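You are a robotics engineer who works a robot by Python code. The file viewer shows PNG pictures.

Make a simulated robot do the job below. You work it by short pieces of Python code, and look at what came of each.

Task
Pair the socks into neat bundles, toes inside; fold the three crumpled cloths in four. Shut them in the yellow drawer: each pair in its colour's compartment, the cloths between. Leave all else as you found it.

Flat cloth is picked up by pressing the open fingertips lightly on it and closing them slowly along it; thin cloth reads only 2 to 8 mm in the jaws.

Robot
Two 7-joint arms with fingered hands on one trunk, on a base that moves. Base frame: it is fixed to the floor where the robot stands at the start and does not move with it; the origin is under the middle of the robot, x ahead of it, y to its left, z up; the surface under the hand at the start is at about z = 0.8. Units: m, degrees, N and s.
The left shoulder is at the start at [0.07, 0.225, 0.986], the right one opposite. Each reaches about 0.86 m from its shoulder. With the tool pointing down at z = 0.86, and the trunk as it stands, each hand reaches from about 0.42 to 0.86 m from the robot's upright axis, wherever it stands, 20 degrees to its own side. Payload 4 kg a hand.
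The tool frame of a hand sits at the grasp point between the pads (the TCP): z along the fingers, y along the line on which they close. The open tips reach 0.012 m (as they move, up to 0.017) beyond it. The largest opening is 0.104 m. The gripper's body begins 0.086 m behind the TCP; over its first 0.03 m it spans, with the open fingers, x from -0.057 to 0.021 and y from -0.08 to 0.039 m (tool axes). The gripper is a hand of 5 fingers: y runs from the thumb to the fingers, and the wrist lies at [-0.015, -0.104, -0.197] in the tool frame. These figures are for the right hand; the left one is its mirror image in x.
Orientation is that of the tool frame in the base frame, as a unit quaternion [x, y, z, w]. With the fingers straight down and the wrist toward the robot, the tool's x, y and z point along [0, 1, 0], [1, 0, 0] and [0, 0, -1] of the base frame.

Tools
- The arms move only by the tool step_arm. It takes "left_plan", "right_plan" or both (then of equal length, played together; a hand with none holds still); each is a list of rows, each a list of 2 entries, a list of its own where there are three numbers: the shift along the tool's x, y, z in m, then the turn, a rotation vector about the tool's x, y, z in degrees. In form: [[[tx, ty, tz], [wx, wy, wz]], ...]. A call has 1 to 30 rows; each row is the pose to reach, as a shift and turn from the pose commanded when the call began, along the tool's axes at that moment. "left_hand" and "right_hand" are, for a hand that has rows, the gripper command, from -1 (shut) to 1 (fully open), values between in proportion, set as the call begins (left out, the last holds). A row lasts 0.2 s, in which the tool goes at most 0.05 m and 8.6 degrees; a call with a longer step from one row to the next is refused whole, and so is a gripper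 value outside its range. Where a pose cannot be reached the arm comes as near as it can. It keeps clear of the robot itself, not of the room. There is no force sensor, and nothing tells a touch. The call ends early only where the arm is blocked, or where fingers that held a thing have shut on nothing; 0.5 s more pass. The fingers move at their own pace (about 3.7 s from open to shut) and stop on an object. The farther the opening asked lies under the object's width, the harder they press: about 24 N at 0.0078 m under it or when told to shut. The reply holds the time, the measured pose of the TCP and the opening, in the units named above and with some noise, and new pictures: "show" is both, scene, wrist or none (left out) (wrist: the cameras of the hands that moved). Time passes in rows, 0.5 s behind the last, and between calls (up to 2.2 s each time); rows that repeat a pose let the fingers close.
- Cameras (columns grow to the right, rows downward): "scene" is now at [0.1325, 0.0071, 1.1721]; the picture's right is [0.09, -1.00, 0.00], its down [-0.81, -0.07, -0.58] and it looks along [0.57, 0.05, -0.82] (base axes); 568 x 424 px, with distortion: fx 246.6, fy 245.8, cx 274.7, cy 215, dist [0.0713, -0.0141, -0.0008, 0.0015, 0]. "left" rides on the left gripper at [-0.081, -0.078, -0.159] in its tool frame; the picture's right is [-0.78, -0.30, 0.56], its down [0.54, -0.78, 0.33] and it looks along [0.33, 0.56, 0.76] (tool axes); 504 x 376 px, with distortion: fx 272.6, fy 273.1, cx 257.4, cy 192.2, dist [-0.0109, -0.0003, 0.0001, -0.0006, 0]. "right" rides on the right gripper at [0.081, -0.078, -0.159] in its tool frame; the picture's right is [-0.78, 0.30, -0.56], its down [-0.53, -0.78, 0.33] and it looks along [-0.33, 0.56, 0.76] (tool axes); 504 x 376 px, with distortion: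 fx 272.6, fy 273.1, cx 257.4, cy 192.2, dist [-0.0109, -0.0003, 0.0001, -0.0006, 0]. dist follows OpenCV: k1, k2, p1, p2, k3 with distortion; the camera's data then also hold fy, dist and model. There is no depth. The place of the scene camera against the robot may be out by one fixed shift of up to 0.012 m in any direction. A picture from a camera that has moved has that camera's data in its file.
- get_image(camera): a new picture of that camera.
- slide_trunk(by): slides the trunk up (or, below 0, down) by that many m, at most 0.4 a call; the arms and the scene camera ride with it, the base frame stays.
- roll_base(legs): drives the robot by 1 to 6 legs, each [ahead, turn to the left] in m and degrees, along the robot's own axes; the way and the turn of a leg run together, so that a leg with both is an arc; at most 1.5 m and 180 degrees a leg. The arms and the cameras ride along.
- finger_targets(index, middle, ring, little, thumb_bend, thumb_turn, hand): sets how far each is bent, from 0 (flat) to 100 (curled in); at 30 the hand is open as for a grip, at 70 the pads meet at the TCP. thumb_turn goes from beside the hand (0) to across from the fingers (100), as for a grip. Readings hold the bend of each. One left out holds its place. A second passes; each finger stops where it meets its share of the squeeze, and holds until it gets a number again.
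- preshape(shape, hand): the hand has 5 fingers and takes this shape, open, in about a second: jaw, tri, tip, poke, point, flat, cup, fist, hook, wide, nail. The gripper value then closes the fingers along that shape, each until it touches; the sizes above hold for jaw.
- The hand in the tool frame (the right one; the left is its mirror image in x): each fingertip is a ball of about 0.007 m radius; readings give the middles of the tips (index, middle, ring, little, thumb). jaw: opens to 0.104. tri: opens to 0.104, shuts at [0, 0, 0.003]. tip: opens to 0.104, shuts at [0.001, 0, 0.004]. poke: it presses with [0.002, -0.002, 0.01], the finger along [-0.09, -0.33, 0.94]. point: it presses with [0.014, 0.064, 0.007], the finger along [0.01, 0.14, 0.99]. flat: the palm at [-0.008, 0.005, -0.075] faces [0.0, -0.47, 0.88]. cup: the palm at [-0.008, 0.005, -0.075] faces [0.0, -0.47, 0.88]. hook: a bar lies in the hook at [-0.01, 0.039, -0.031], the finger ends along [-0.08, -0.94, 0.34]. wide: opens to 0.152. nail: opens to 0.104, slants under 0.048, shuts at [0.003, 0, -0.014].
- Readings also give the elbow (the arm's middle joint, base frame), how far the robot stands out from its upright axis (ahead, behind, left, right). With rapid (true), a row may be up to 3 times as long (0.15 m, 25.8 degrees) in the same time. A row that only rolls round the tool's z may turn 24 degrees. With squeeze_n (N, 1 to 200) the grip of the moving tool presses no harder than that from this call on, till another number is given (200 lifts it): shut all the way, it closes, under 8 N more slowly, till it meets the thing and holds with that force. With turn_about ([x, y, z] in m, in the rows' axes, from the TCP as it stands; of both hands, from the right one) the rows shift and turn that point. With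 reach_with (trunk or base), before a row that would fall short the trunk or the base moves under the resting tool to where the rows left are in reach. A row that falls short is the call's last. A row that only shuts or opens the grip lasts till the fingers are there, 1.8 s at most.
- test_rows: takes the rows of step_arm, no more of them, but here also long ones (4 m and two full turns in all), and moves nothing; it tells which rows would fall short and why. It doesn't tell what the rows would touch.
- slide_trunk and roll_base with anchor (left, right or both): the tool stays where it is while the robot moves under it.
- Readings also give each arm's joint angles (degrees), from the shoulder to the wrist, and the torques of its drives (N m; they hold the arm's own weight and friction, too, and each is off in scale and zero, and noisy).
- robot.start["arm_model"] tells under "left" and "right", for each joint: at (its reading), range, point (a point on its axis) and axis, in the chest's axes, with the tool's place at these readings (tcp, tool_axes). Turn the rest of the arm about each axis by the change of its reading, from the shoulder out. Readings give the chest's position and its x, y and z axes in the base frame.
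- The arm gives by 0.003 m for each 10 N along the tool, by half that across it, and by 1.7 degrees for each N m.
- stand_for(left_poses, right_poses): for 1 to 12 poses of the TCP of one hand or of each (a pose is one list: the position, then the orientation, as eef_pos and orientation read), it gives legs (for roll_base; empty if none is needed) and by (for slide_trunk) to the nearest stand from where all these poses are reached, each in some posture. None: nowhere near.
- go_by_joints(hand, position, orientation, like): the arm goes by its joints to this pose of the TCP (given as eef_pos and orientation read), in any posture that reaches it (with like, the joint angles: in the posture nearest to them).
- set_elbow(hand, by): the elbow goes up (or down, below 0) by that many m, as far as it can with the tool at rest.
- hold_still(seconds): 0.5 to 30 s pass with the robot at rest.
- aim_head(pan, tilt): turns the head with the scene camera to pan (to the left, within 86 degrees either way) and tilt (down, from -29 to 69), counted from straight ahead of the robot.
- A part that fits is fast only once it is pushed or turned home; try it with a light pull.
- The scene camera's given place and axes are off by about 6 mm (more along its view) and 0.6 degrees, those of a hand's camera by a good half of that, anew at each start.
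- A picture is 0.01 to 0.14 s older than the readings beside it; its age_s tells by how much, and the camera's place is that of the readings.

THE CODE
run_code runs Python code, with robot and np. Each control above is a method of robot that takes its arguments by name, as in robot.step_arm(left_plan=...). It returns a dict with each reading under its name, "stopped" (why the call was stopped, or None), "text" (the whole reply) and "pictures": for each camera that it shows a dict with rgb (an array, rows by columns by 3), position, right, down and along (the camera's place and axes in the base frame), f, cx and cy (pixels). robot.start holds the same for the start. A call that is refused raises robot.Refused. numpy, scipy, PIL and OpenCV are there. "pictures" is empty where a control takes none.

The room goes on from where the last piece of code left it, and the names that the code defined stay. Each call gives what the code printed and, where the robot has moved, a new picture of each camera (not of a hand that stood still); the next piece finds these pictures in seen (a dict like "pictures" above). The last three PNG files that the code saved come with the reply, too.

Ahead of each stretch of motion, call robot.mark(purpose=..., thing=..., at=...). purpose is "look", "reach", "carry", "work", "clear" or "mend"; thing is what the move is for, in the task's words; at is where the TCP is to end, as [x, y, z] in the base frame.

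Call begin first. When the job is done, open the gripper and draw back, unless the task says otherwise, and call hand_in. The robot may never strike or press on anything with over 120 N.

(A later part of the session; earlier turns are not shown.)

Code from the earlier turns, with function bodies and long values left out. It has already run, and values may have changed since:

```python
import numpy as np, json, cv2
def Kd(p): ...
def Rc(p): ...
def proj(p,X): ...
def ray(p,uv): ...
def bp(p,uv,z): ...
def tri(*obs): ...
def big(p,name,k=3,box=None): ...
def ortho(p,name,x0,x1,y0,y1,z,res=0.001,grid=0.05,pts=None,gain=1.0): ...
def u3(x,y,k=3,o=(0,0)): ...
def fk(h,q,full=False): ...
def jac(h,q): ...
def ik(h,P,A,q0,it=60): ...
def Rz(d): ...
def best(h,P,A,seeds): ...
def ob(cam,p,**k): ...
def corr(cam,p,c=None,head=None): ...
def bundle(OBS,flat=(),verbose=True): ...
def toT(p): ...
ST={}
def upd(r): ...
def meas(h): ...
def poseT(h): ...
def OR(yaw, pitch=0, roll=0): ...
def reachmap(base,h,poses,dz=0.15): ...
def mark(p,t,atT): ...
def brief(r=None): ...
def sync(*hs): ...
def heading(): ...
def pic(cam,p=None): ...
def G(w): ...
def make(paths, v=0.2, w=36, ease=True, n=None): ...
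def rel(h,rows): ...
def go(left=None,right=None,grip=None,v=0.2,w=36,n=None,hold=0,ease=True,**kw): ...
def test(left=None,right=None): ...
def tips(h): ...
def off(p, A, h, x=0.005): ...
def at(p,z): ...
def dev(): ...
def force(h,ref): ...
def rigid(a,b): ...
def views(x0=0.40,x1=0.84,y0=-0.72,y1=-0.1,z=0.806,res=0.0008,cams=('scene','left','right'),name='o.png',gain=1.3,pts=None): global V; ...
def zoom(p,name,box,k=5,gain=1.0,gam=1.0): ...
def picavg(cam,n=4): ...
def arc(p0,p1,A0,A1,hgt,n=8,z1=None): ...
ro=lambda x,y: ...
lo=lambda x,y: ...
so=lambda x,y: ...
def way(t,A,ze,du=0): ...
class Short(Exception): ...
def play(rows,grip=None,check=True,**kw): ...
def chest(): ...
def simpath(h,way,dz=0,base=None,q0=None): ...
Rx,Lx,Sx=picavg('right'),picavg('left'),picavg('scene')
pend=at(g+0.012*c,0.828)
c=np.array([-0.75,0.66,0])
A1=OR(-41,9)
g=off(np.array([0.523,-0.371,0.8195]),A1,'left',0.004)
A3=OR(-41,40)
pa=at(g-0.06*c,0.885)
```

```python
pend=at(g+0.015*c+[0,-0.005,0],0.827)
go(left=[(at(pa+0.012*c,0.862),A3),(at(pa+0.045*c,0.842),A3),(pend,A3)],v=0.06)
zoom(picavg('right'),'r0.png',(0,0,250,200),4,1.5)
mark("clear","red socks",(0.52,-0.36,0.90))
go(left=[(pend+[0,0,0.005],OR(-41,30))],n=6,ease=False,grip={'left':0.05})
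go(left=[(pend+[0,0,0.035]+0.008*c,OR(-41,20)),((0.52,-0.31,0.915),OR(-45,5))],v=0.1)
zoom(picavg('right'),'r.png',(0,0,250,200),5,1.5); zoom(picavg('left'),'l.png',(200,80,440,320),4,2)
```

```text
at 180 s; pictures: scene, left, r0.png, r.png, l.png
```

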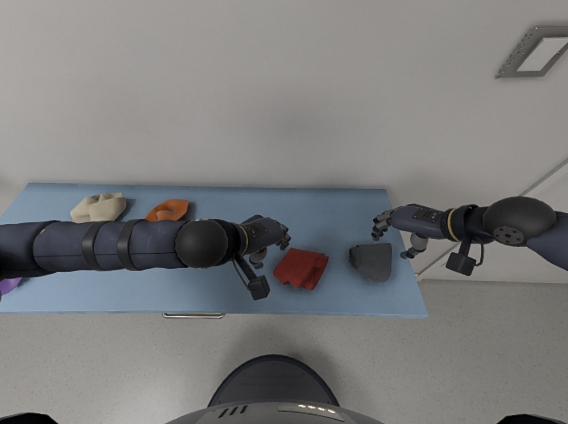

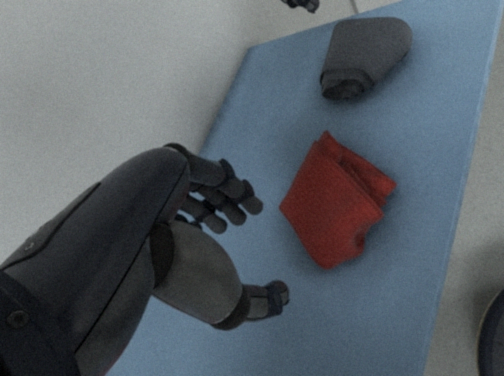

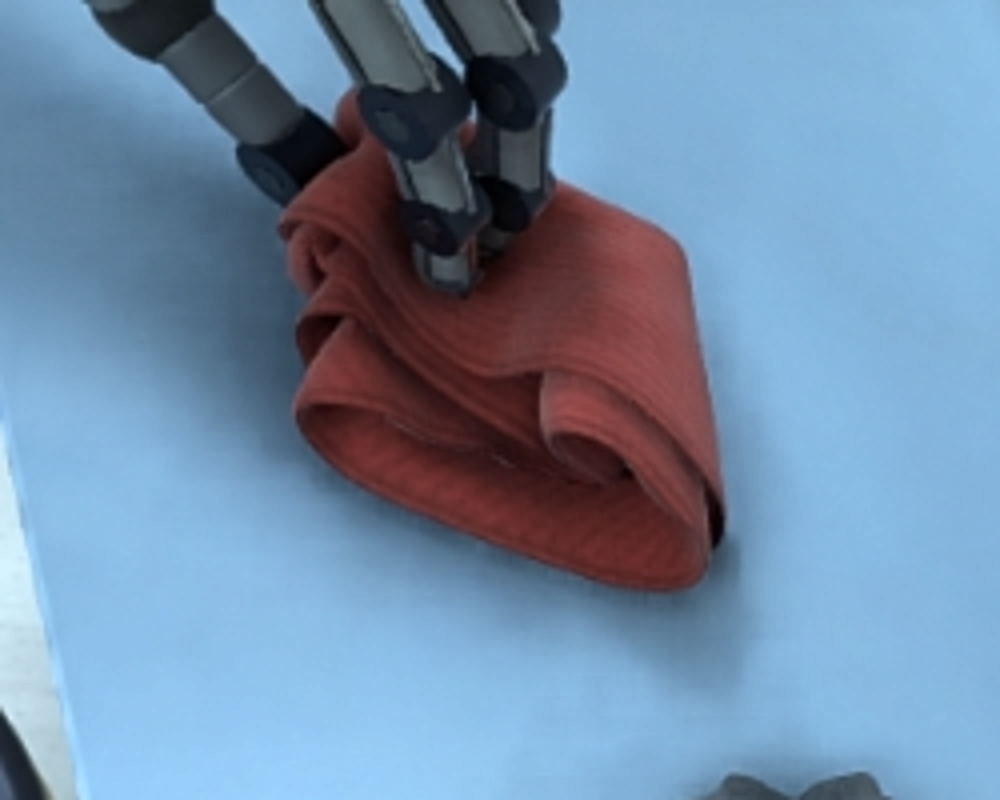

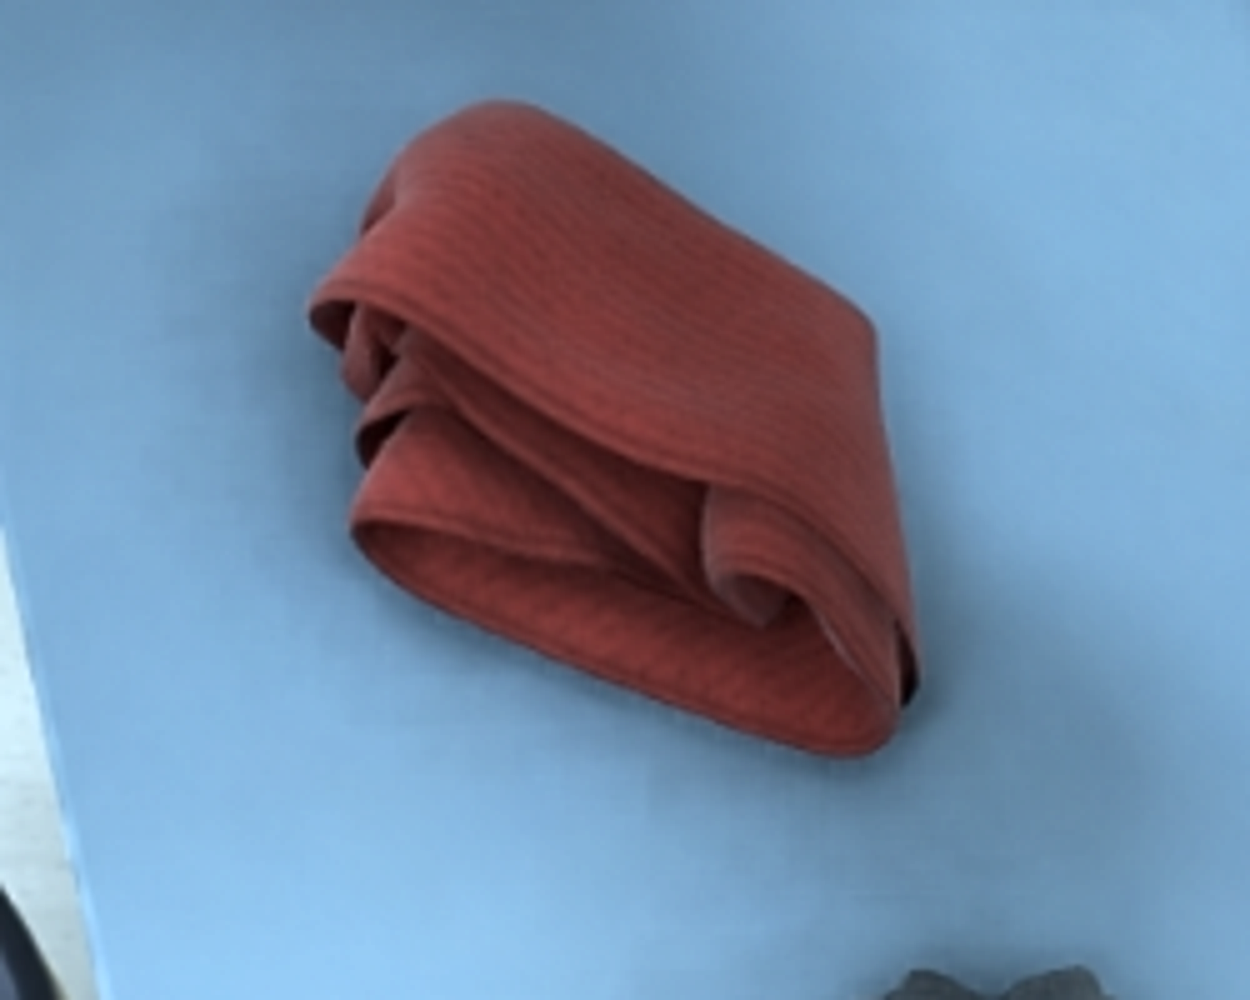

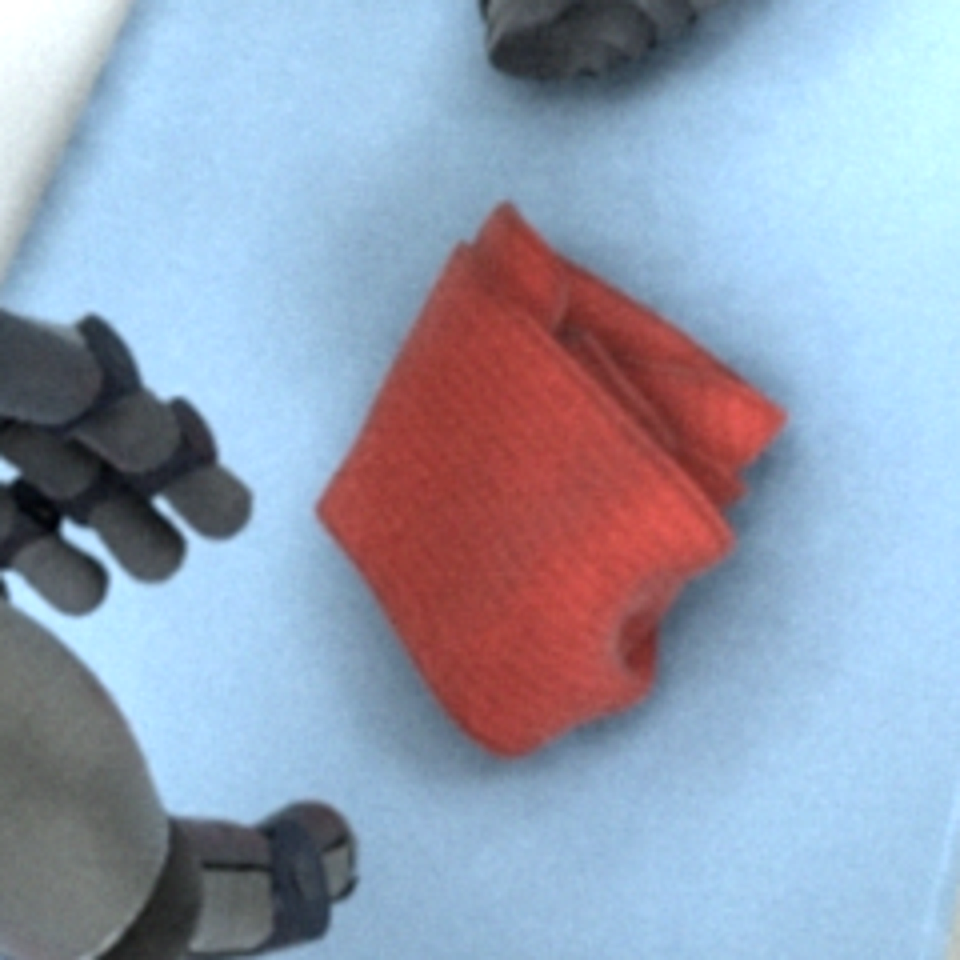

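```python
print(ST['stands out'],chest())
mark("reach","orange cloth",(0.50,-0.055,0.915))
r=upd(robot.roll_base(legs=[[0,95],[0.257,0],[0,-96]])); print(r['stopped']); sync(); brief(); print(chest())
r=upd(robot.aim_head(pan=12,tilt=55))
Sx=picavg('scene'); zoom(Sx,'s.png',(60,140,380,330),5,1.2)
```

```text
[0.48, 0.27, 0.48, 0.62] (array([ 0.13131273, -0.32532044,  1.2358    ]), np.float64(0.8951852412589911))
None
left [ 0.4868 -0.0609  0.915 ] ypr [-44.9   5.    0. ] w 0.0499 q [58, 39, -87, 131, 29, -64, 50]
right [ 0.5185 -0.3361  0.9159] ypr [45.3  0.1 -0.1] w 0.0493 q [26, 79, -46, 126, 70, -43, 0]
t 189.6 stopped None
(array([ 0.09830546, -0.07943605,  1.2358    ]), np.float64(1.310774574504963))
at 191 s; pictures: scene, right, left, s.png
```

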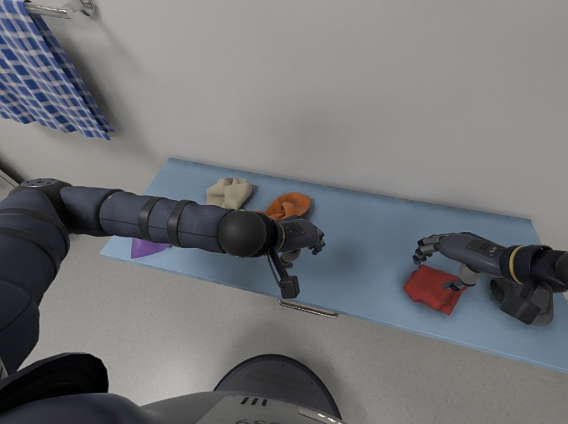

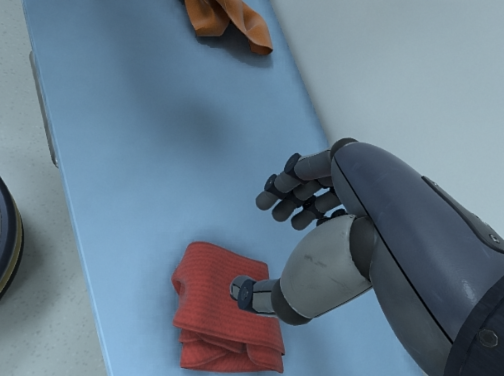

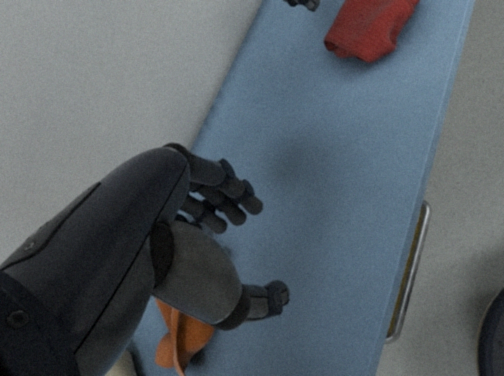

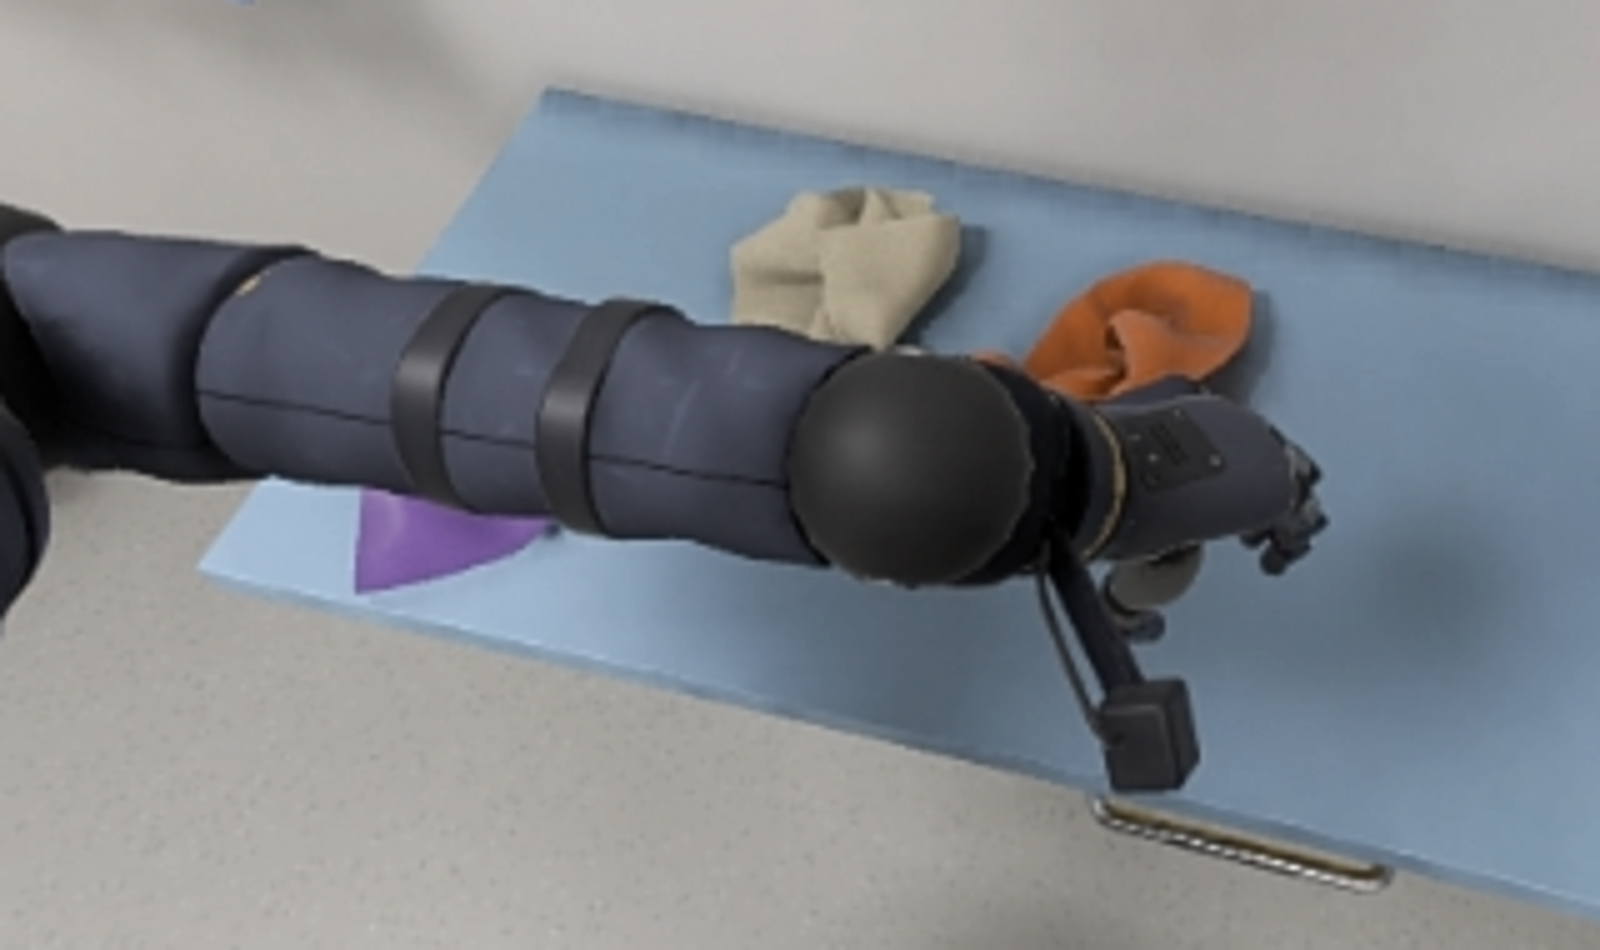

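```python
mark("reach","orange cloth",(0.62,-0.10,0.91))
upd(robot.preshape(shape='tri',hand='left')); upd(robot.preshape(shape='tri',hand='right'))
go(left=[((0.53,0.08,0.93),OR(-45)),((0.62,0.20,0.92),OR(-45))],right=[((0.57,-0.21,0.92),OR(45)),((0.63,-0.11,0.91),OR(45))],grip={'left':0.035,'right':0.035},v=0.16)
print(ST['left_fingertips'],ST['right_fingertips'])
def three():
    global Rx,Lx,Sx
    Rx,Lx,Sx=picavg('right',2),picavg('left',6),picavg('scene',3)
def boxat(p,X,r):
    uv=proj(p,np.array(X)+r*np.array([[1,0,0],[-1,0,0],[0,1,0],[0,-1,0],[0,0,0.5],[0,0,-0.3]])); uv=uv[uv[:,0]>-5000]
    H,W=p['rgb'].shape[:2]
    return (int(max(0,uv[:,0].min())),int(max(0,uv[:,1].min())),int(min(W,uv[:,0].max())),int(min(H,uv[:,1].max())))
ZB={}
def zoomat(key,p,X,r=0.13,size=1100,gain=1.4,gam=1.0):
    b=boxat(p,X,r)
    if b[2]-b[0]<10 or b[3]-b[1]<10: print(key,'not in view'); return
    k=round(size/max(b[2]-b[0],b[3]-b[1]),1); ZB[key]=(p,b,k); zoom(p,key+'.png',b,k,gain,gam)
def o_(key,x,y):
    p,b,k=ZB[key]; return (p,u3(x,y,k,b[:2]))
def back(key,X):
    p,b,k=ZB[key]; return ((proj(p,X)-b[:2]+0.5)*k-0.5).round()
def look(X,r=0.13,gs=(1.3,1.6,1.3),size=1100):
    three(); zoomat('r',Rx,X,r,size,gs[0]); zoomat('l',Lx,X,r,size,gs[1]); zoomat('s',Sx,X,r,size,gs[2])
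look((0.67,0.03,0.82))
```

```text
[[-0.0087, 0.024, 0.0037], [0.0092, 0.0241, 0.0038], [0.0251, -0.0074, -0.0558], [0.0355, -0.0079, -0.0608], [0.0, -0.0258, 0.0026]] [[0.0091, 0.0245, 0.0037], [-0.0082, 0.0244, 0.0047], [-0.0251, -0.0067, -0.0547], [-0.0373, -0.0085, -0.0615], [0.0, -0.0248, 0.0034]]
at 196 s; pictures: scene, right, left, r.png, l.png, s.png
```

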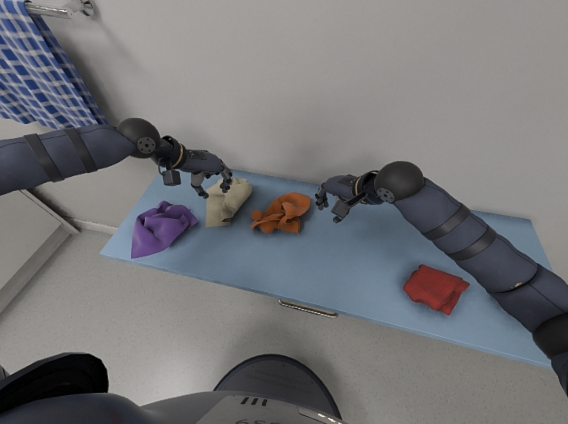

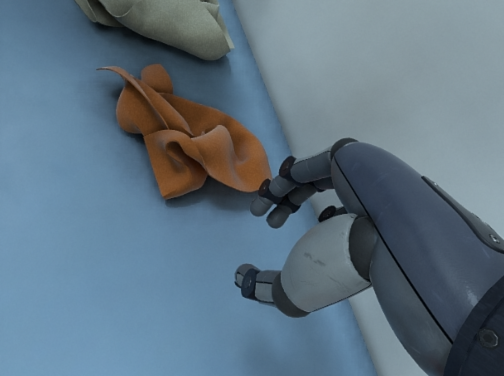

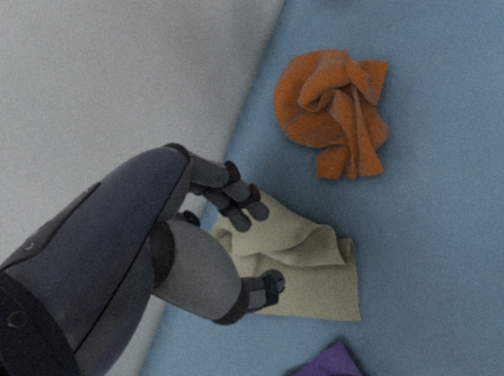

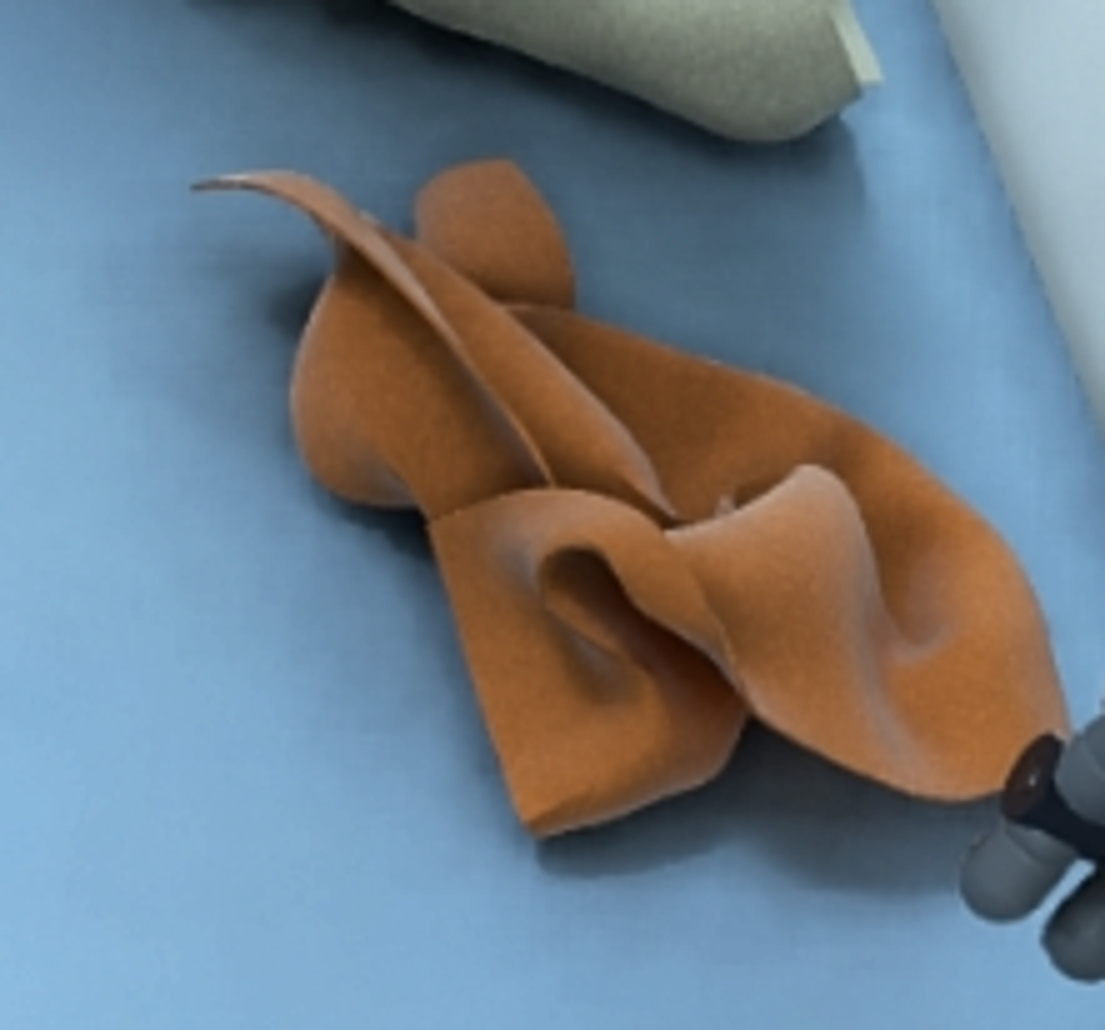

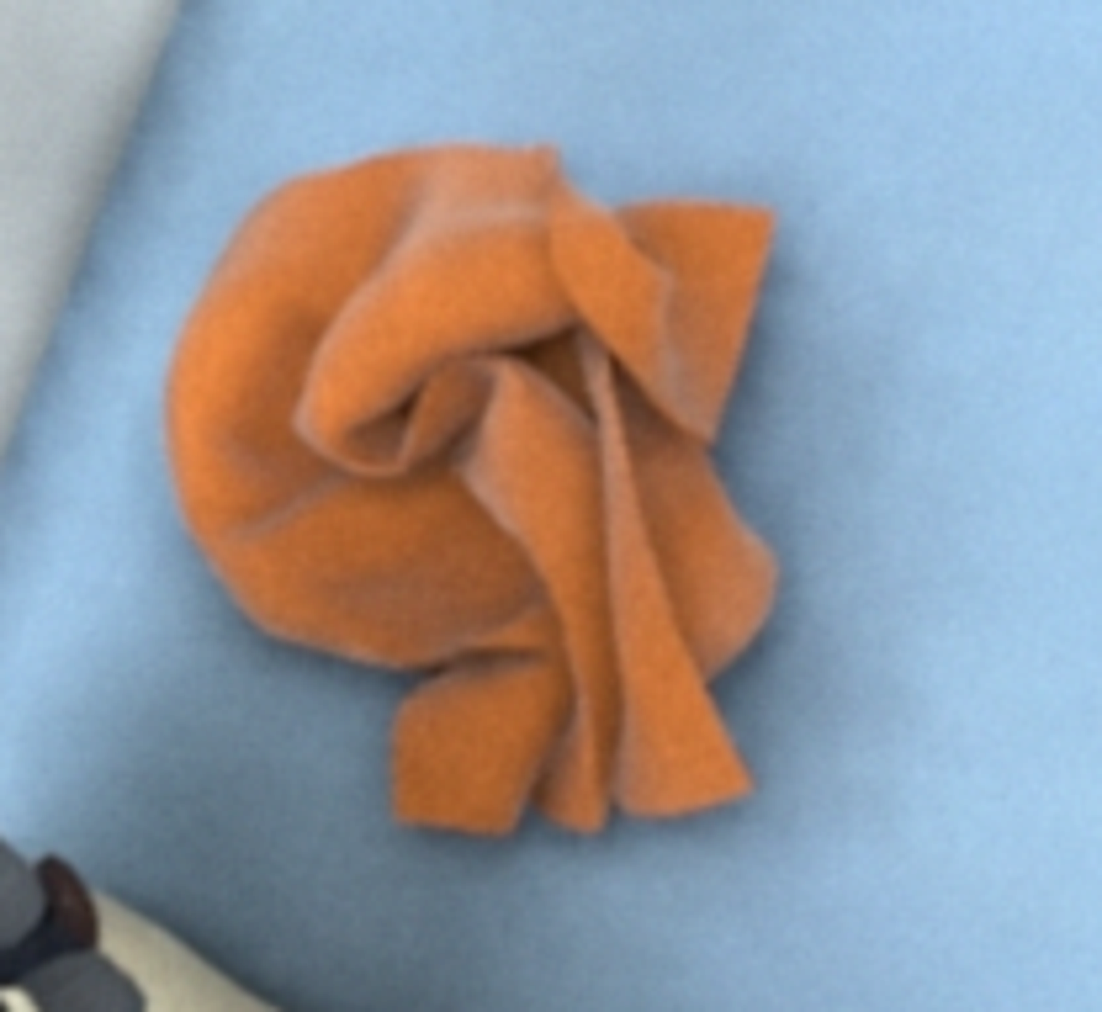

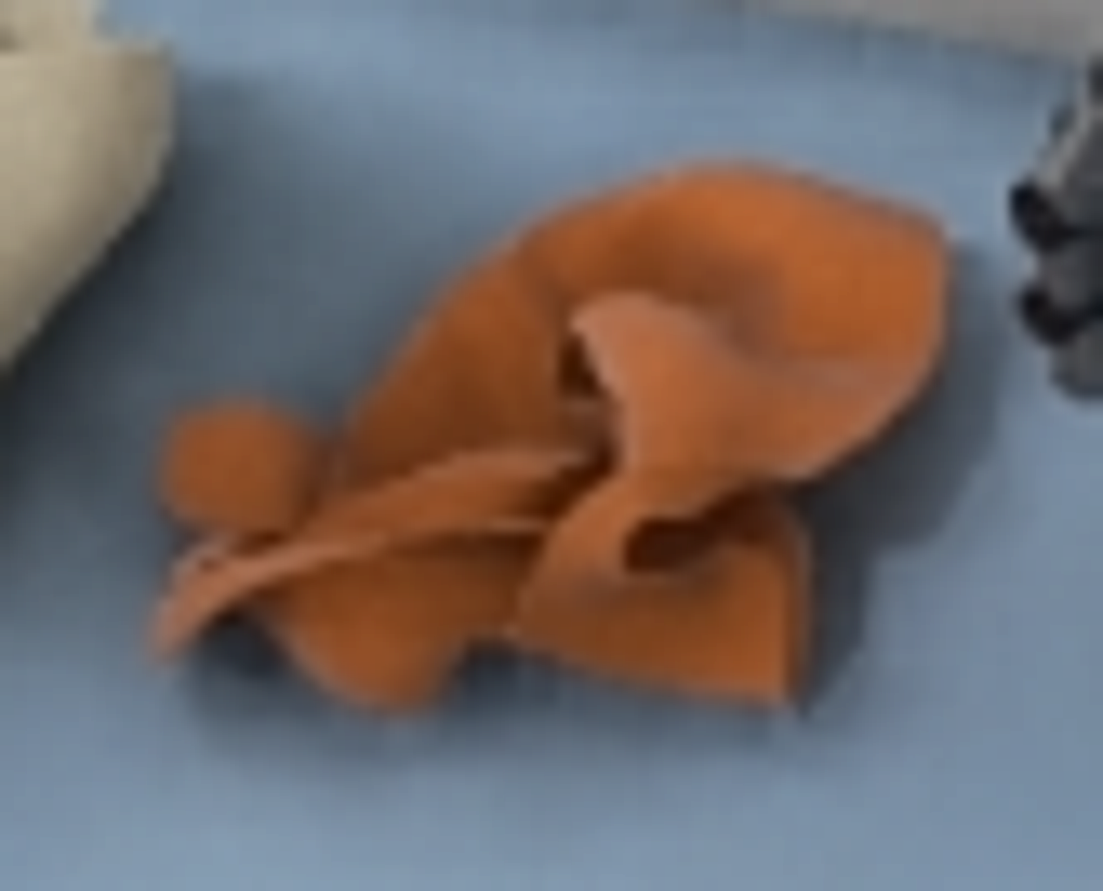

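```python
Cn=tri(o_('r',190,186),o_('l',752,790),o_('s',157,657)); print('corner',Cn)
print('fold corner',tri(o_('r',537,838),o_('l',775,210),o_('s',793,703)))
print('blob',tri(o_('r',512,162),o_('l',400,820),o_('s',162,465)))
def epi(k1,x,y,k2,zs):
    p,uv=o_(k1,x,y)
    for z in zs:
        X=bp(p,uv,z)[0]; print(X.round(3),[ (k,back(k,X)[0].tolist()) for k in k2])
print('edge A'); epi('l',690,650,'rs',(0.82,0.83,0.84,0.85,0.86))
print('edge B'); epi('l',625,812,'rs',(0.81,0.82,0.83,0.84,0.85))
print('inner'); epi('l',625,650,'rs',(0.81,0.82,0.83,0.84,0.85))
```

```text
corner (array([0.5821, 0.0965, 0.8225]), [0.0011, 0.0009, 0.0019])
fold corner (array([ 0.6134, -0.0398,  0.8102]), [0.0013, 0.0005, 0.0016])
blob (array([0.6458, 0.1124, 0.8174]), [0.0047, 0.0032, 0.0077])
edge A
[0.6   0.069 0.82 ] [('r', [327.0, 318.0]), ('s', [303.0, 629.0])]
[0.596 0.074 0.83 ] [('r', [310.0, 264.0]), ('s', [275.0, 614.0])]
[0.593 0.079 0.84 ] [('r', [291.0, 205.0]), ('s', [246.0, 598.0])]
[0.589 0.084 0.85 ] [('r', [271.0, 143.0]), ('s', [216.0, 581.0])]
[0.586 0.089 0.86 ] [('r', [250.0, 75.0]), ('s', [185.0, 564.0])]
edge B
[0.607 0.1   0.81 ] [('r', [315.0, 222.0]), ('s', [180.0, 601.0])]
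[0.603 0.103 0.82 ] [('r', [299.0, 173.0]), ('s', [157.0, 587.0])]
[0.599 0.107 0.83 ] [('r', [283.0, 120.0]), ('s', [132.0, 573.0])]
[0.596 0.11  0.84 ] [('r', [265.0, 64.0]), ('s', [107.0, 558.0])]
[0.592 0.114 0.85 ] [('r', [246.0, 4.0]), ('s', [81.0, 543.0])]
inner
[0.616 0.065 0.81 ] [('r', [406.0, 367.0]), ('s', [342.0, 597.0])]
[0.612 0.07  0.82 ] [('r', [390.0, 317.0]), ('s', [314.0, 583.0])]
[0.608 0.075 0.83 ] [('r', [373.0, 264.0]), ('s', [286.0, 568.0])]
[0.604 0.08  0.84 ] [('r', [355.0, 208.0]), ('s', [257.0, 554.0])]
[0.6   0.085 0.85 ] [('r', [335.0, 147.0]), ('s', [227.0, 539.0])]
at 196 s; pictures: none, as the robot has not moved
```

```python
print('bulge',tri(o_('l',710,675),o_('s',265,610),o_('r',335,275)),tri(o_('l',775,580),o_('s',395,712)))
AL=OR(-92,-15,38); gl=np.array([0.592,0.0935,0.828])
mark("reach","orange cloth",gl)
go(left=[((0.57,0.14,0.89),OR(-75,-8,20)),(gl+[-0.035,0.003,0.012],AL)],grip={'left':0.028},v=0.13,w=38)
print(tips('left').round(3)); look(gl,0.07)
```

```text
bulge (array([0.5983, 0.0759, 0.8251]), [0.0048, 0.0017, 0.0038]) (array([0.5923, 0.0463, 0.8067]), [0.0003, 0.0003])
[[0.551 0.078 0.826]
 [0.566 0.075 0.836]
 [0.542 0.089 0.899]
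 [0.547 0.086 0.91 ]
 [0.559 0.118 0.844]]
at 198 s; pictures: scene, left, r.png, l.png, s.png
```

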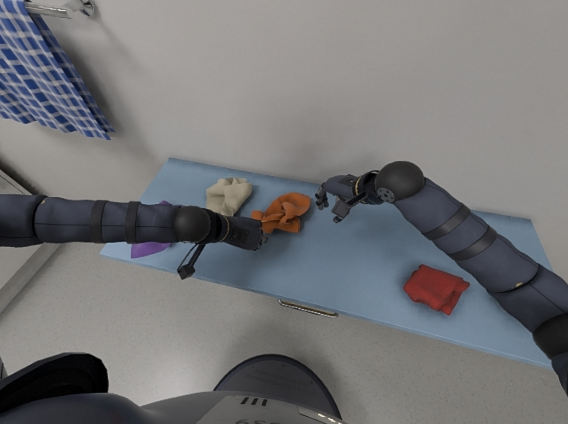

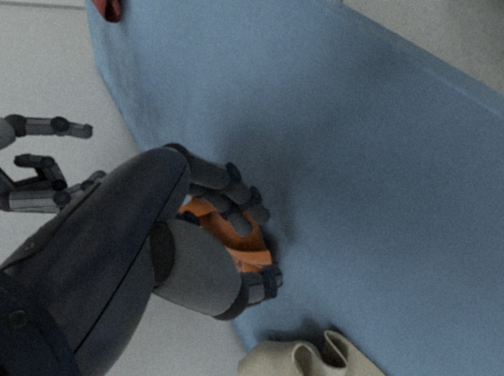

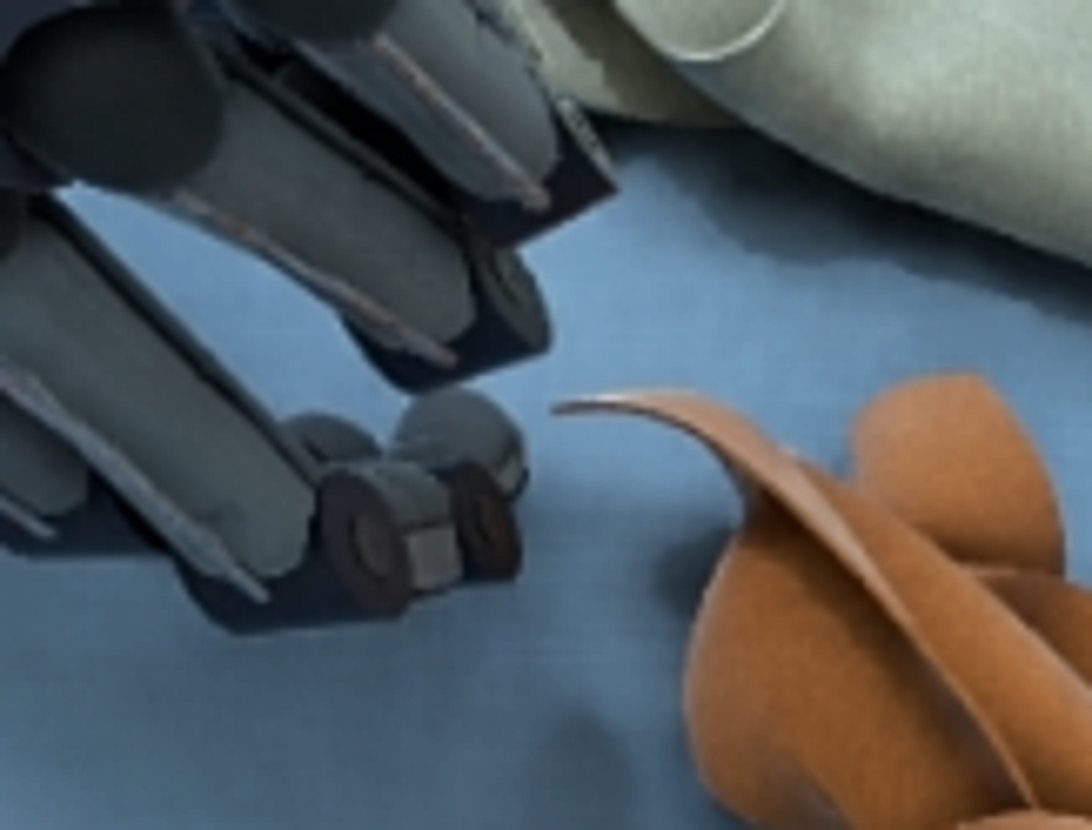

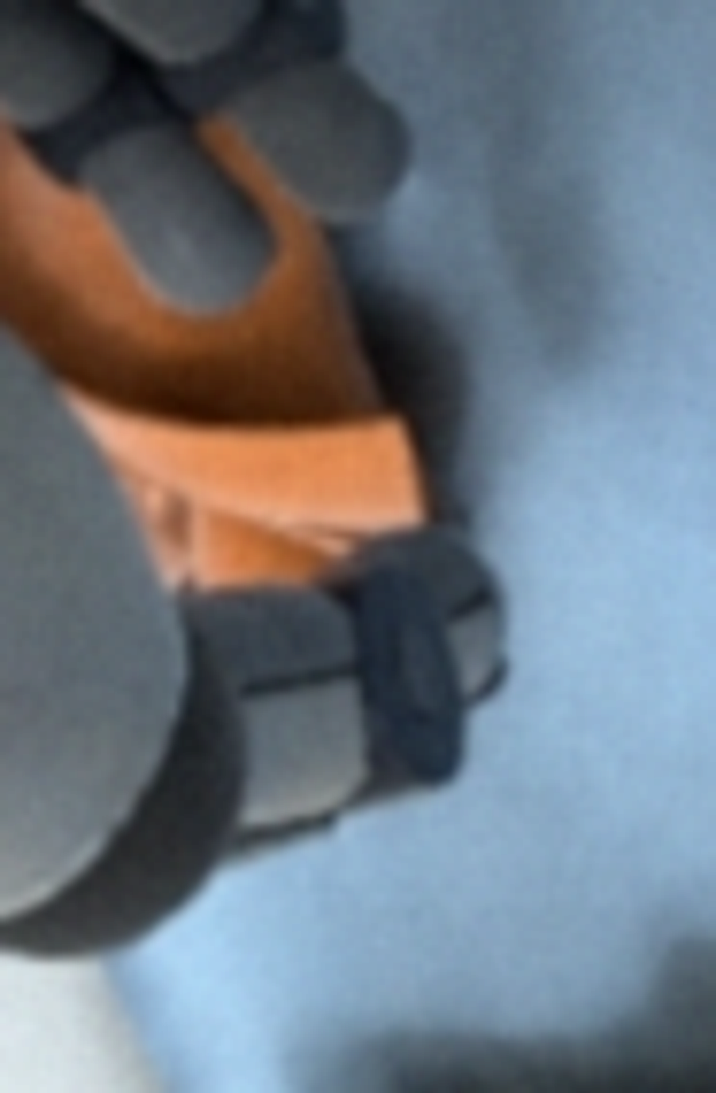

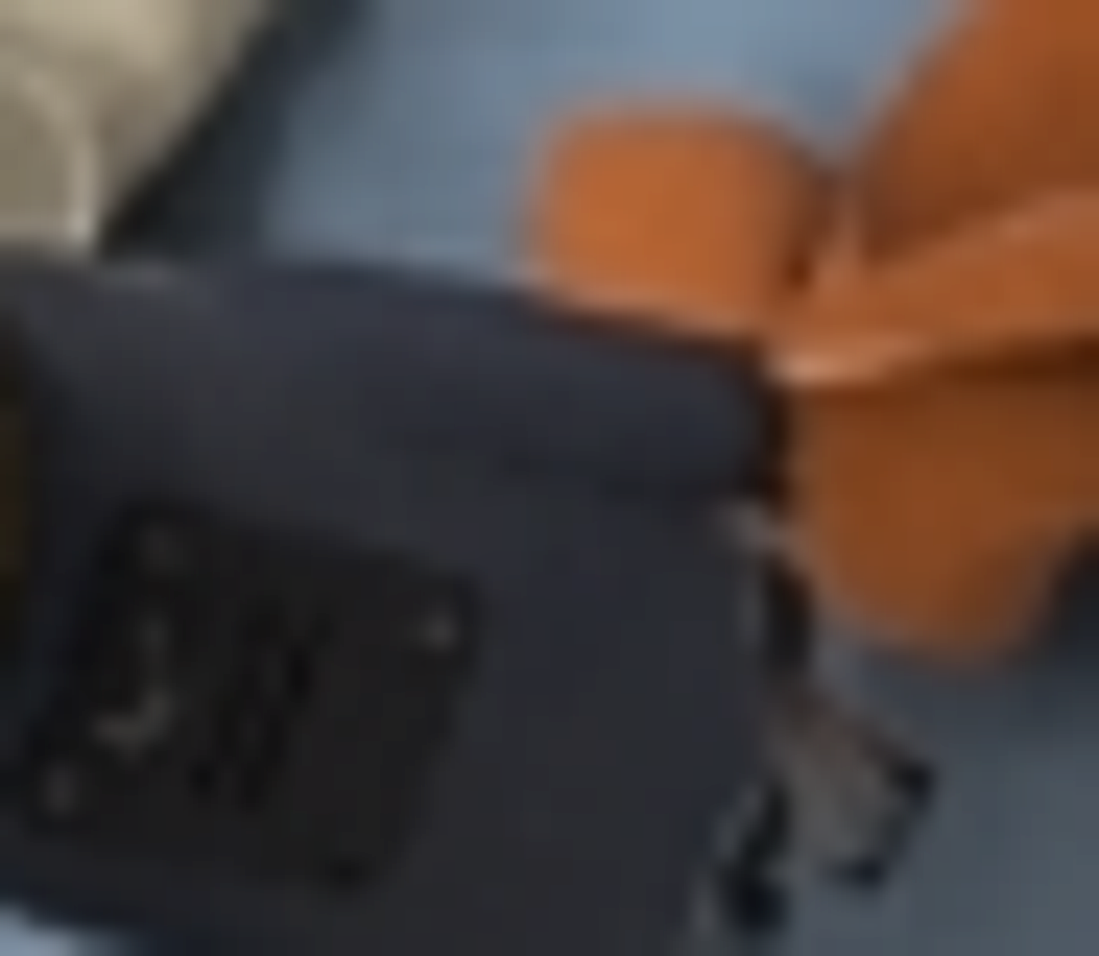

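```python
go(left=[(gl+[0,0.001,0],AL)],v=0.06)
go(left=[(gl+[0,0.001,0],AL)],n=1,hold=4,grip={'left':0},squeeze_n=8)
print(ST['left_fingertips'],ST['left_gripper_width'])
zoomat('l0',picavg('left'),gl,0.06,800,1.6)
mark("carry","orange cloth",(0.58,-0.02,1.12))
go(left=[(gl+[-0.005,-0.01,0.06],OR(-88,-8,32)),((0.585,0.04,1.0),OR(-80,8,25)),((0.58,-0.01,1.13),OR(-72,20,20))],right=[((0.62,-0.13,0.91),OR(45)),((0.59,-0.17,0.92),OR(52,10)),((0.55,-0.22,0.93),OR(60,25))],v=0.14)
three(); zoomat('r',Rx,(0.58,-0.01,0.95),0.3,1100,1.3); zoomat('s',Sx,(0.58,-0.01,0.97),0.26,1100,1.3)
```

```text
[[-0.0083, 0.0023, 0.0038], [0.0092, 0.0007, 0.0052], [0.0243, -0.006, -0.0659], [0.0374, -0.0059, -0.0697], [0.0004, -0.0043, 0.0038]] 0.0
at 208 s; pictures: scene, right, left, l0.png, r.png, s.png
```

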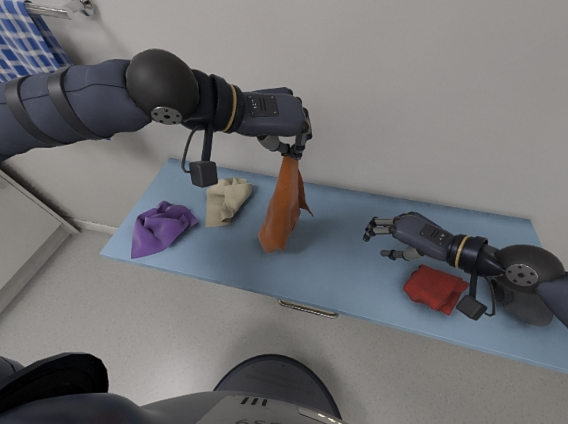

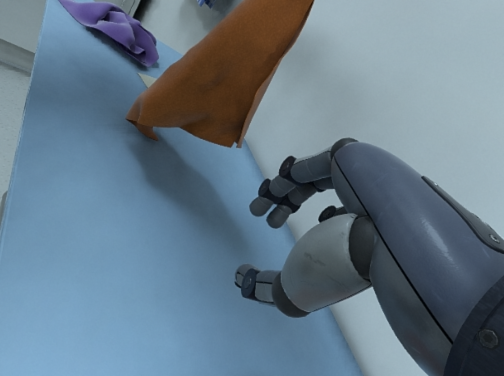

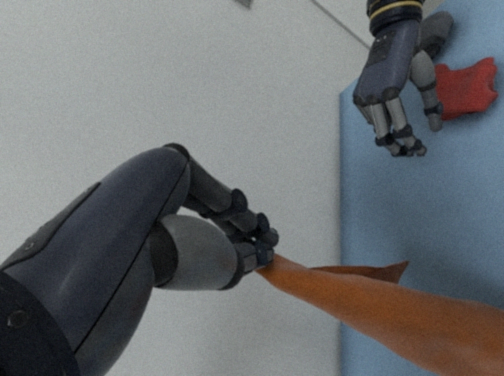

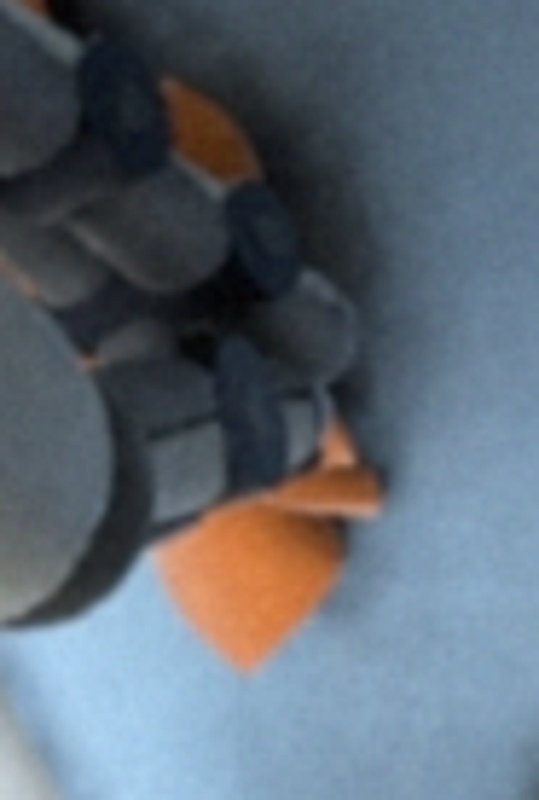

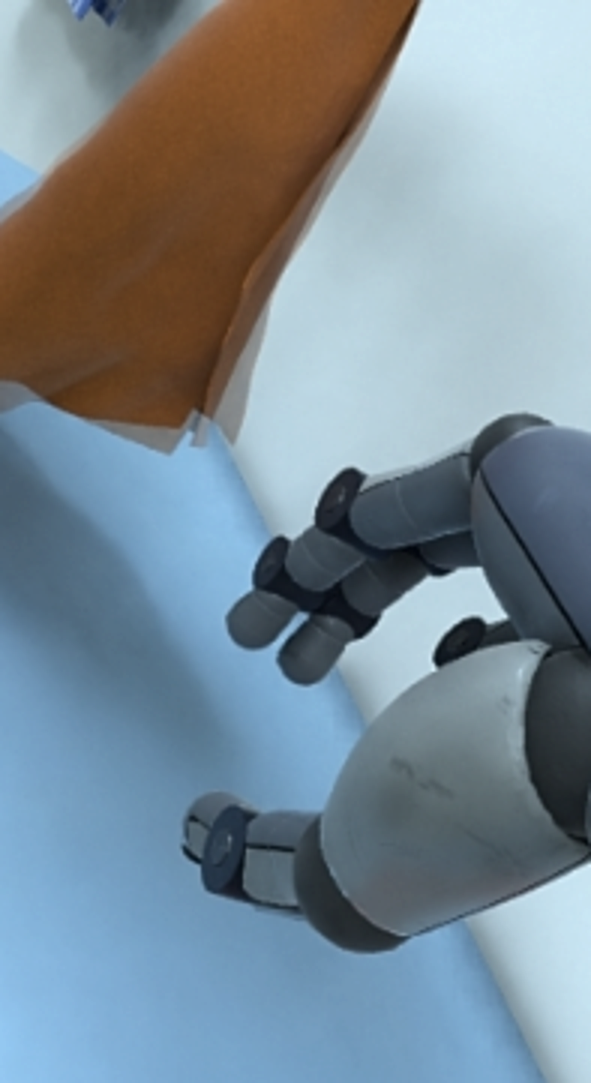

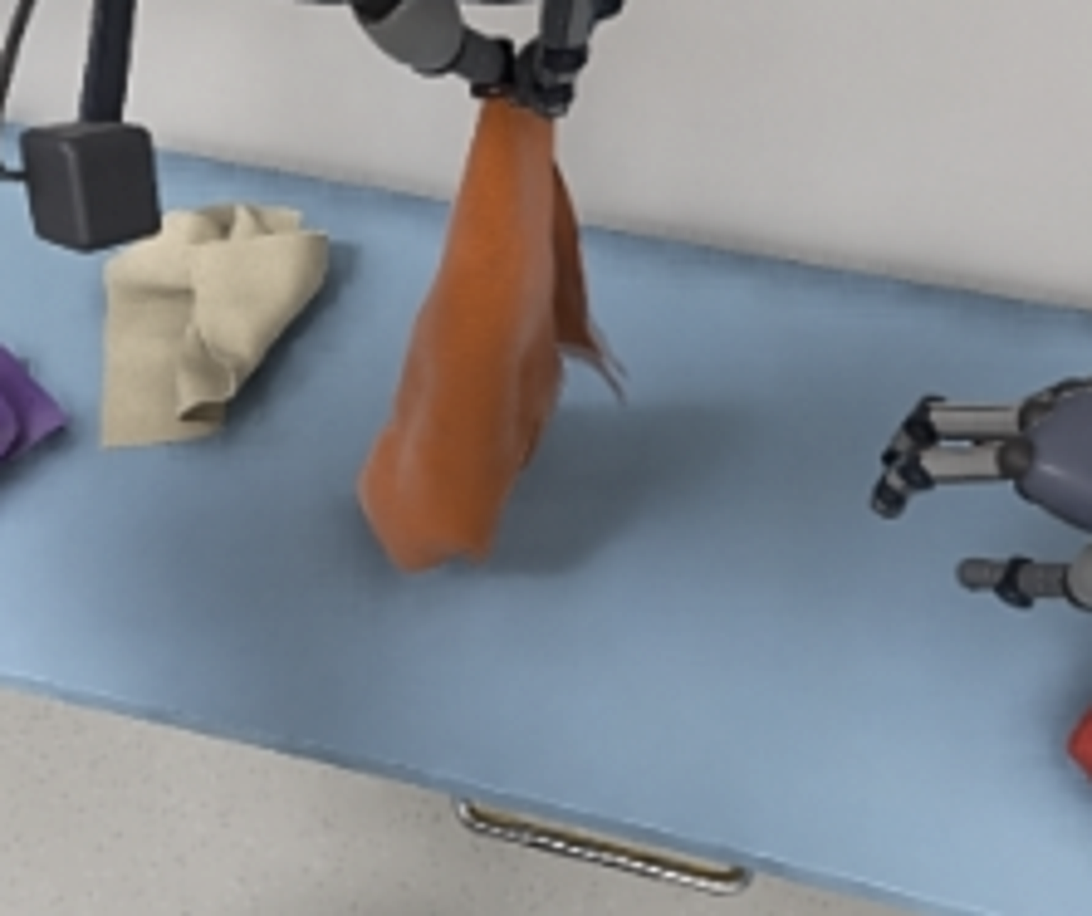

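```python
def zb(key,p,b,k,gain=1.3): ZB[key]=(p,b,k); zoom(p,key+'.png',b,k,gain)
three(); zb('r',Rx,(100,0,340,200),5); zb('s',Sx,(230,130,340,270),8); zb('l',Lx,(230,200,504,376),4,1.6)
```

```text
at 210 s; pictures: r.png, s.png, l.png
```

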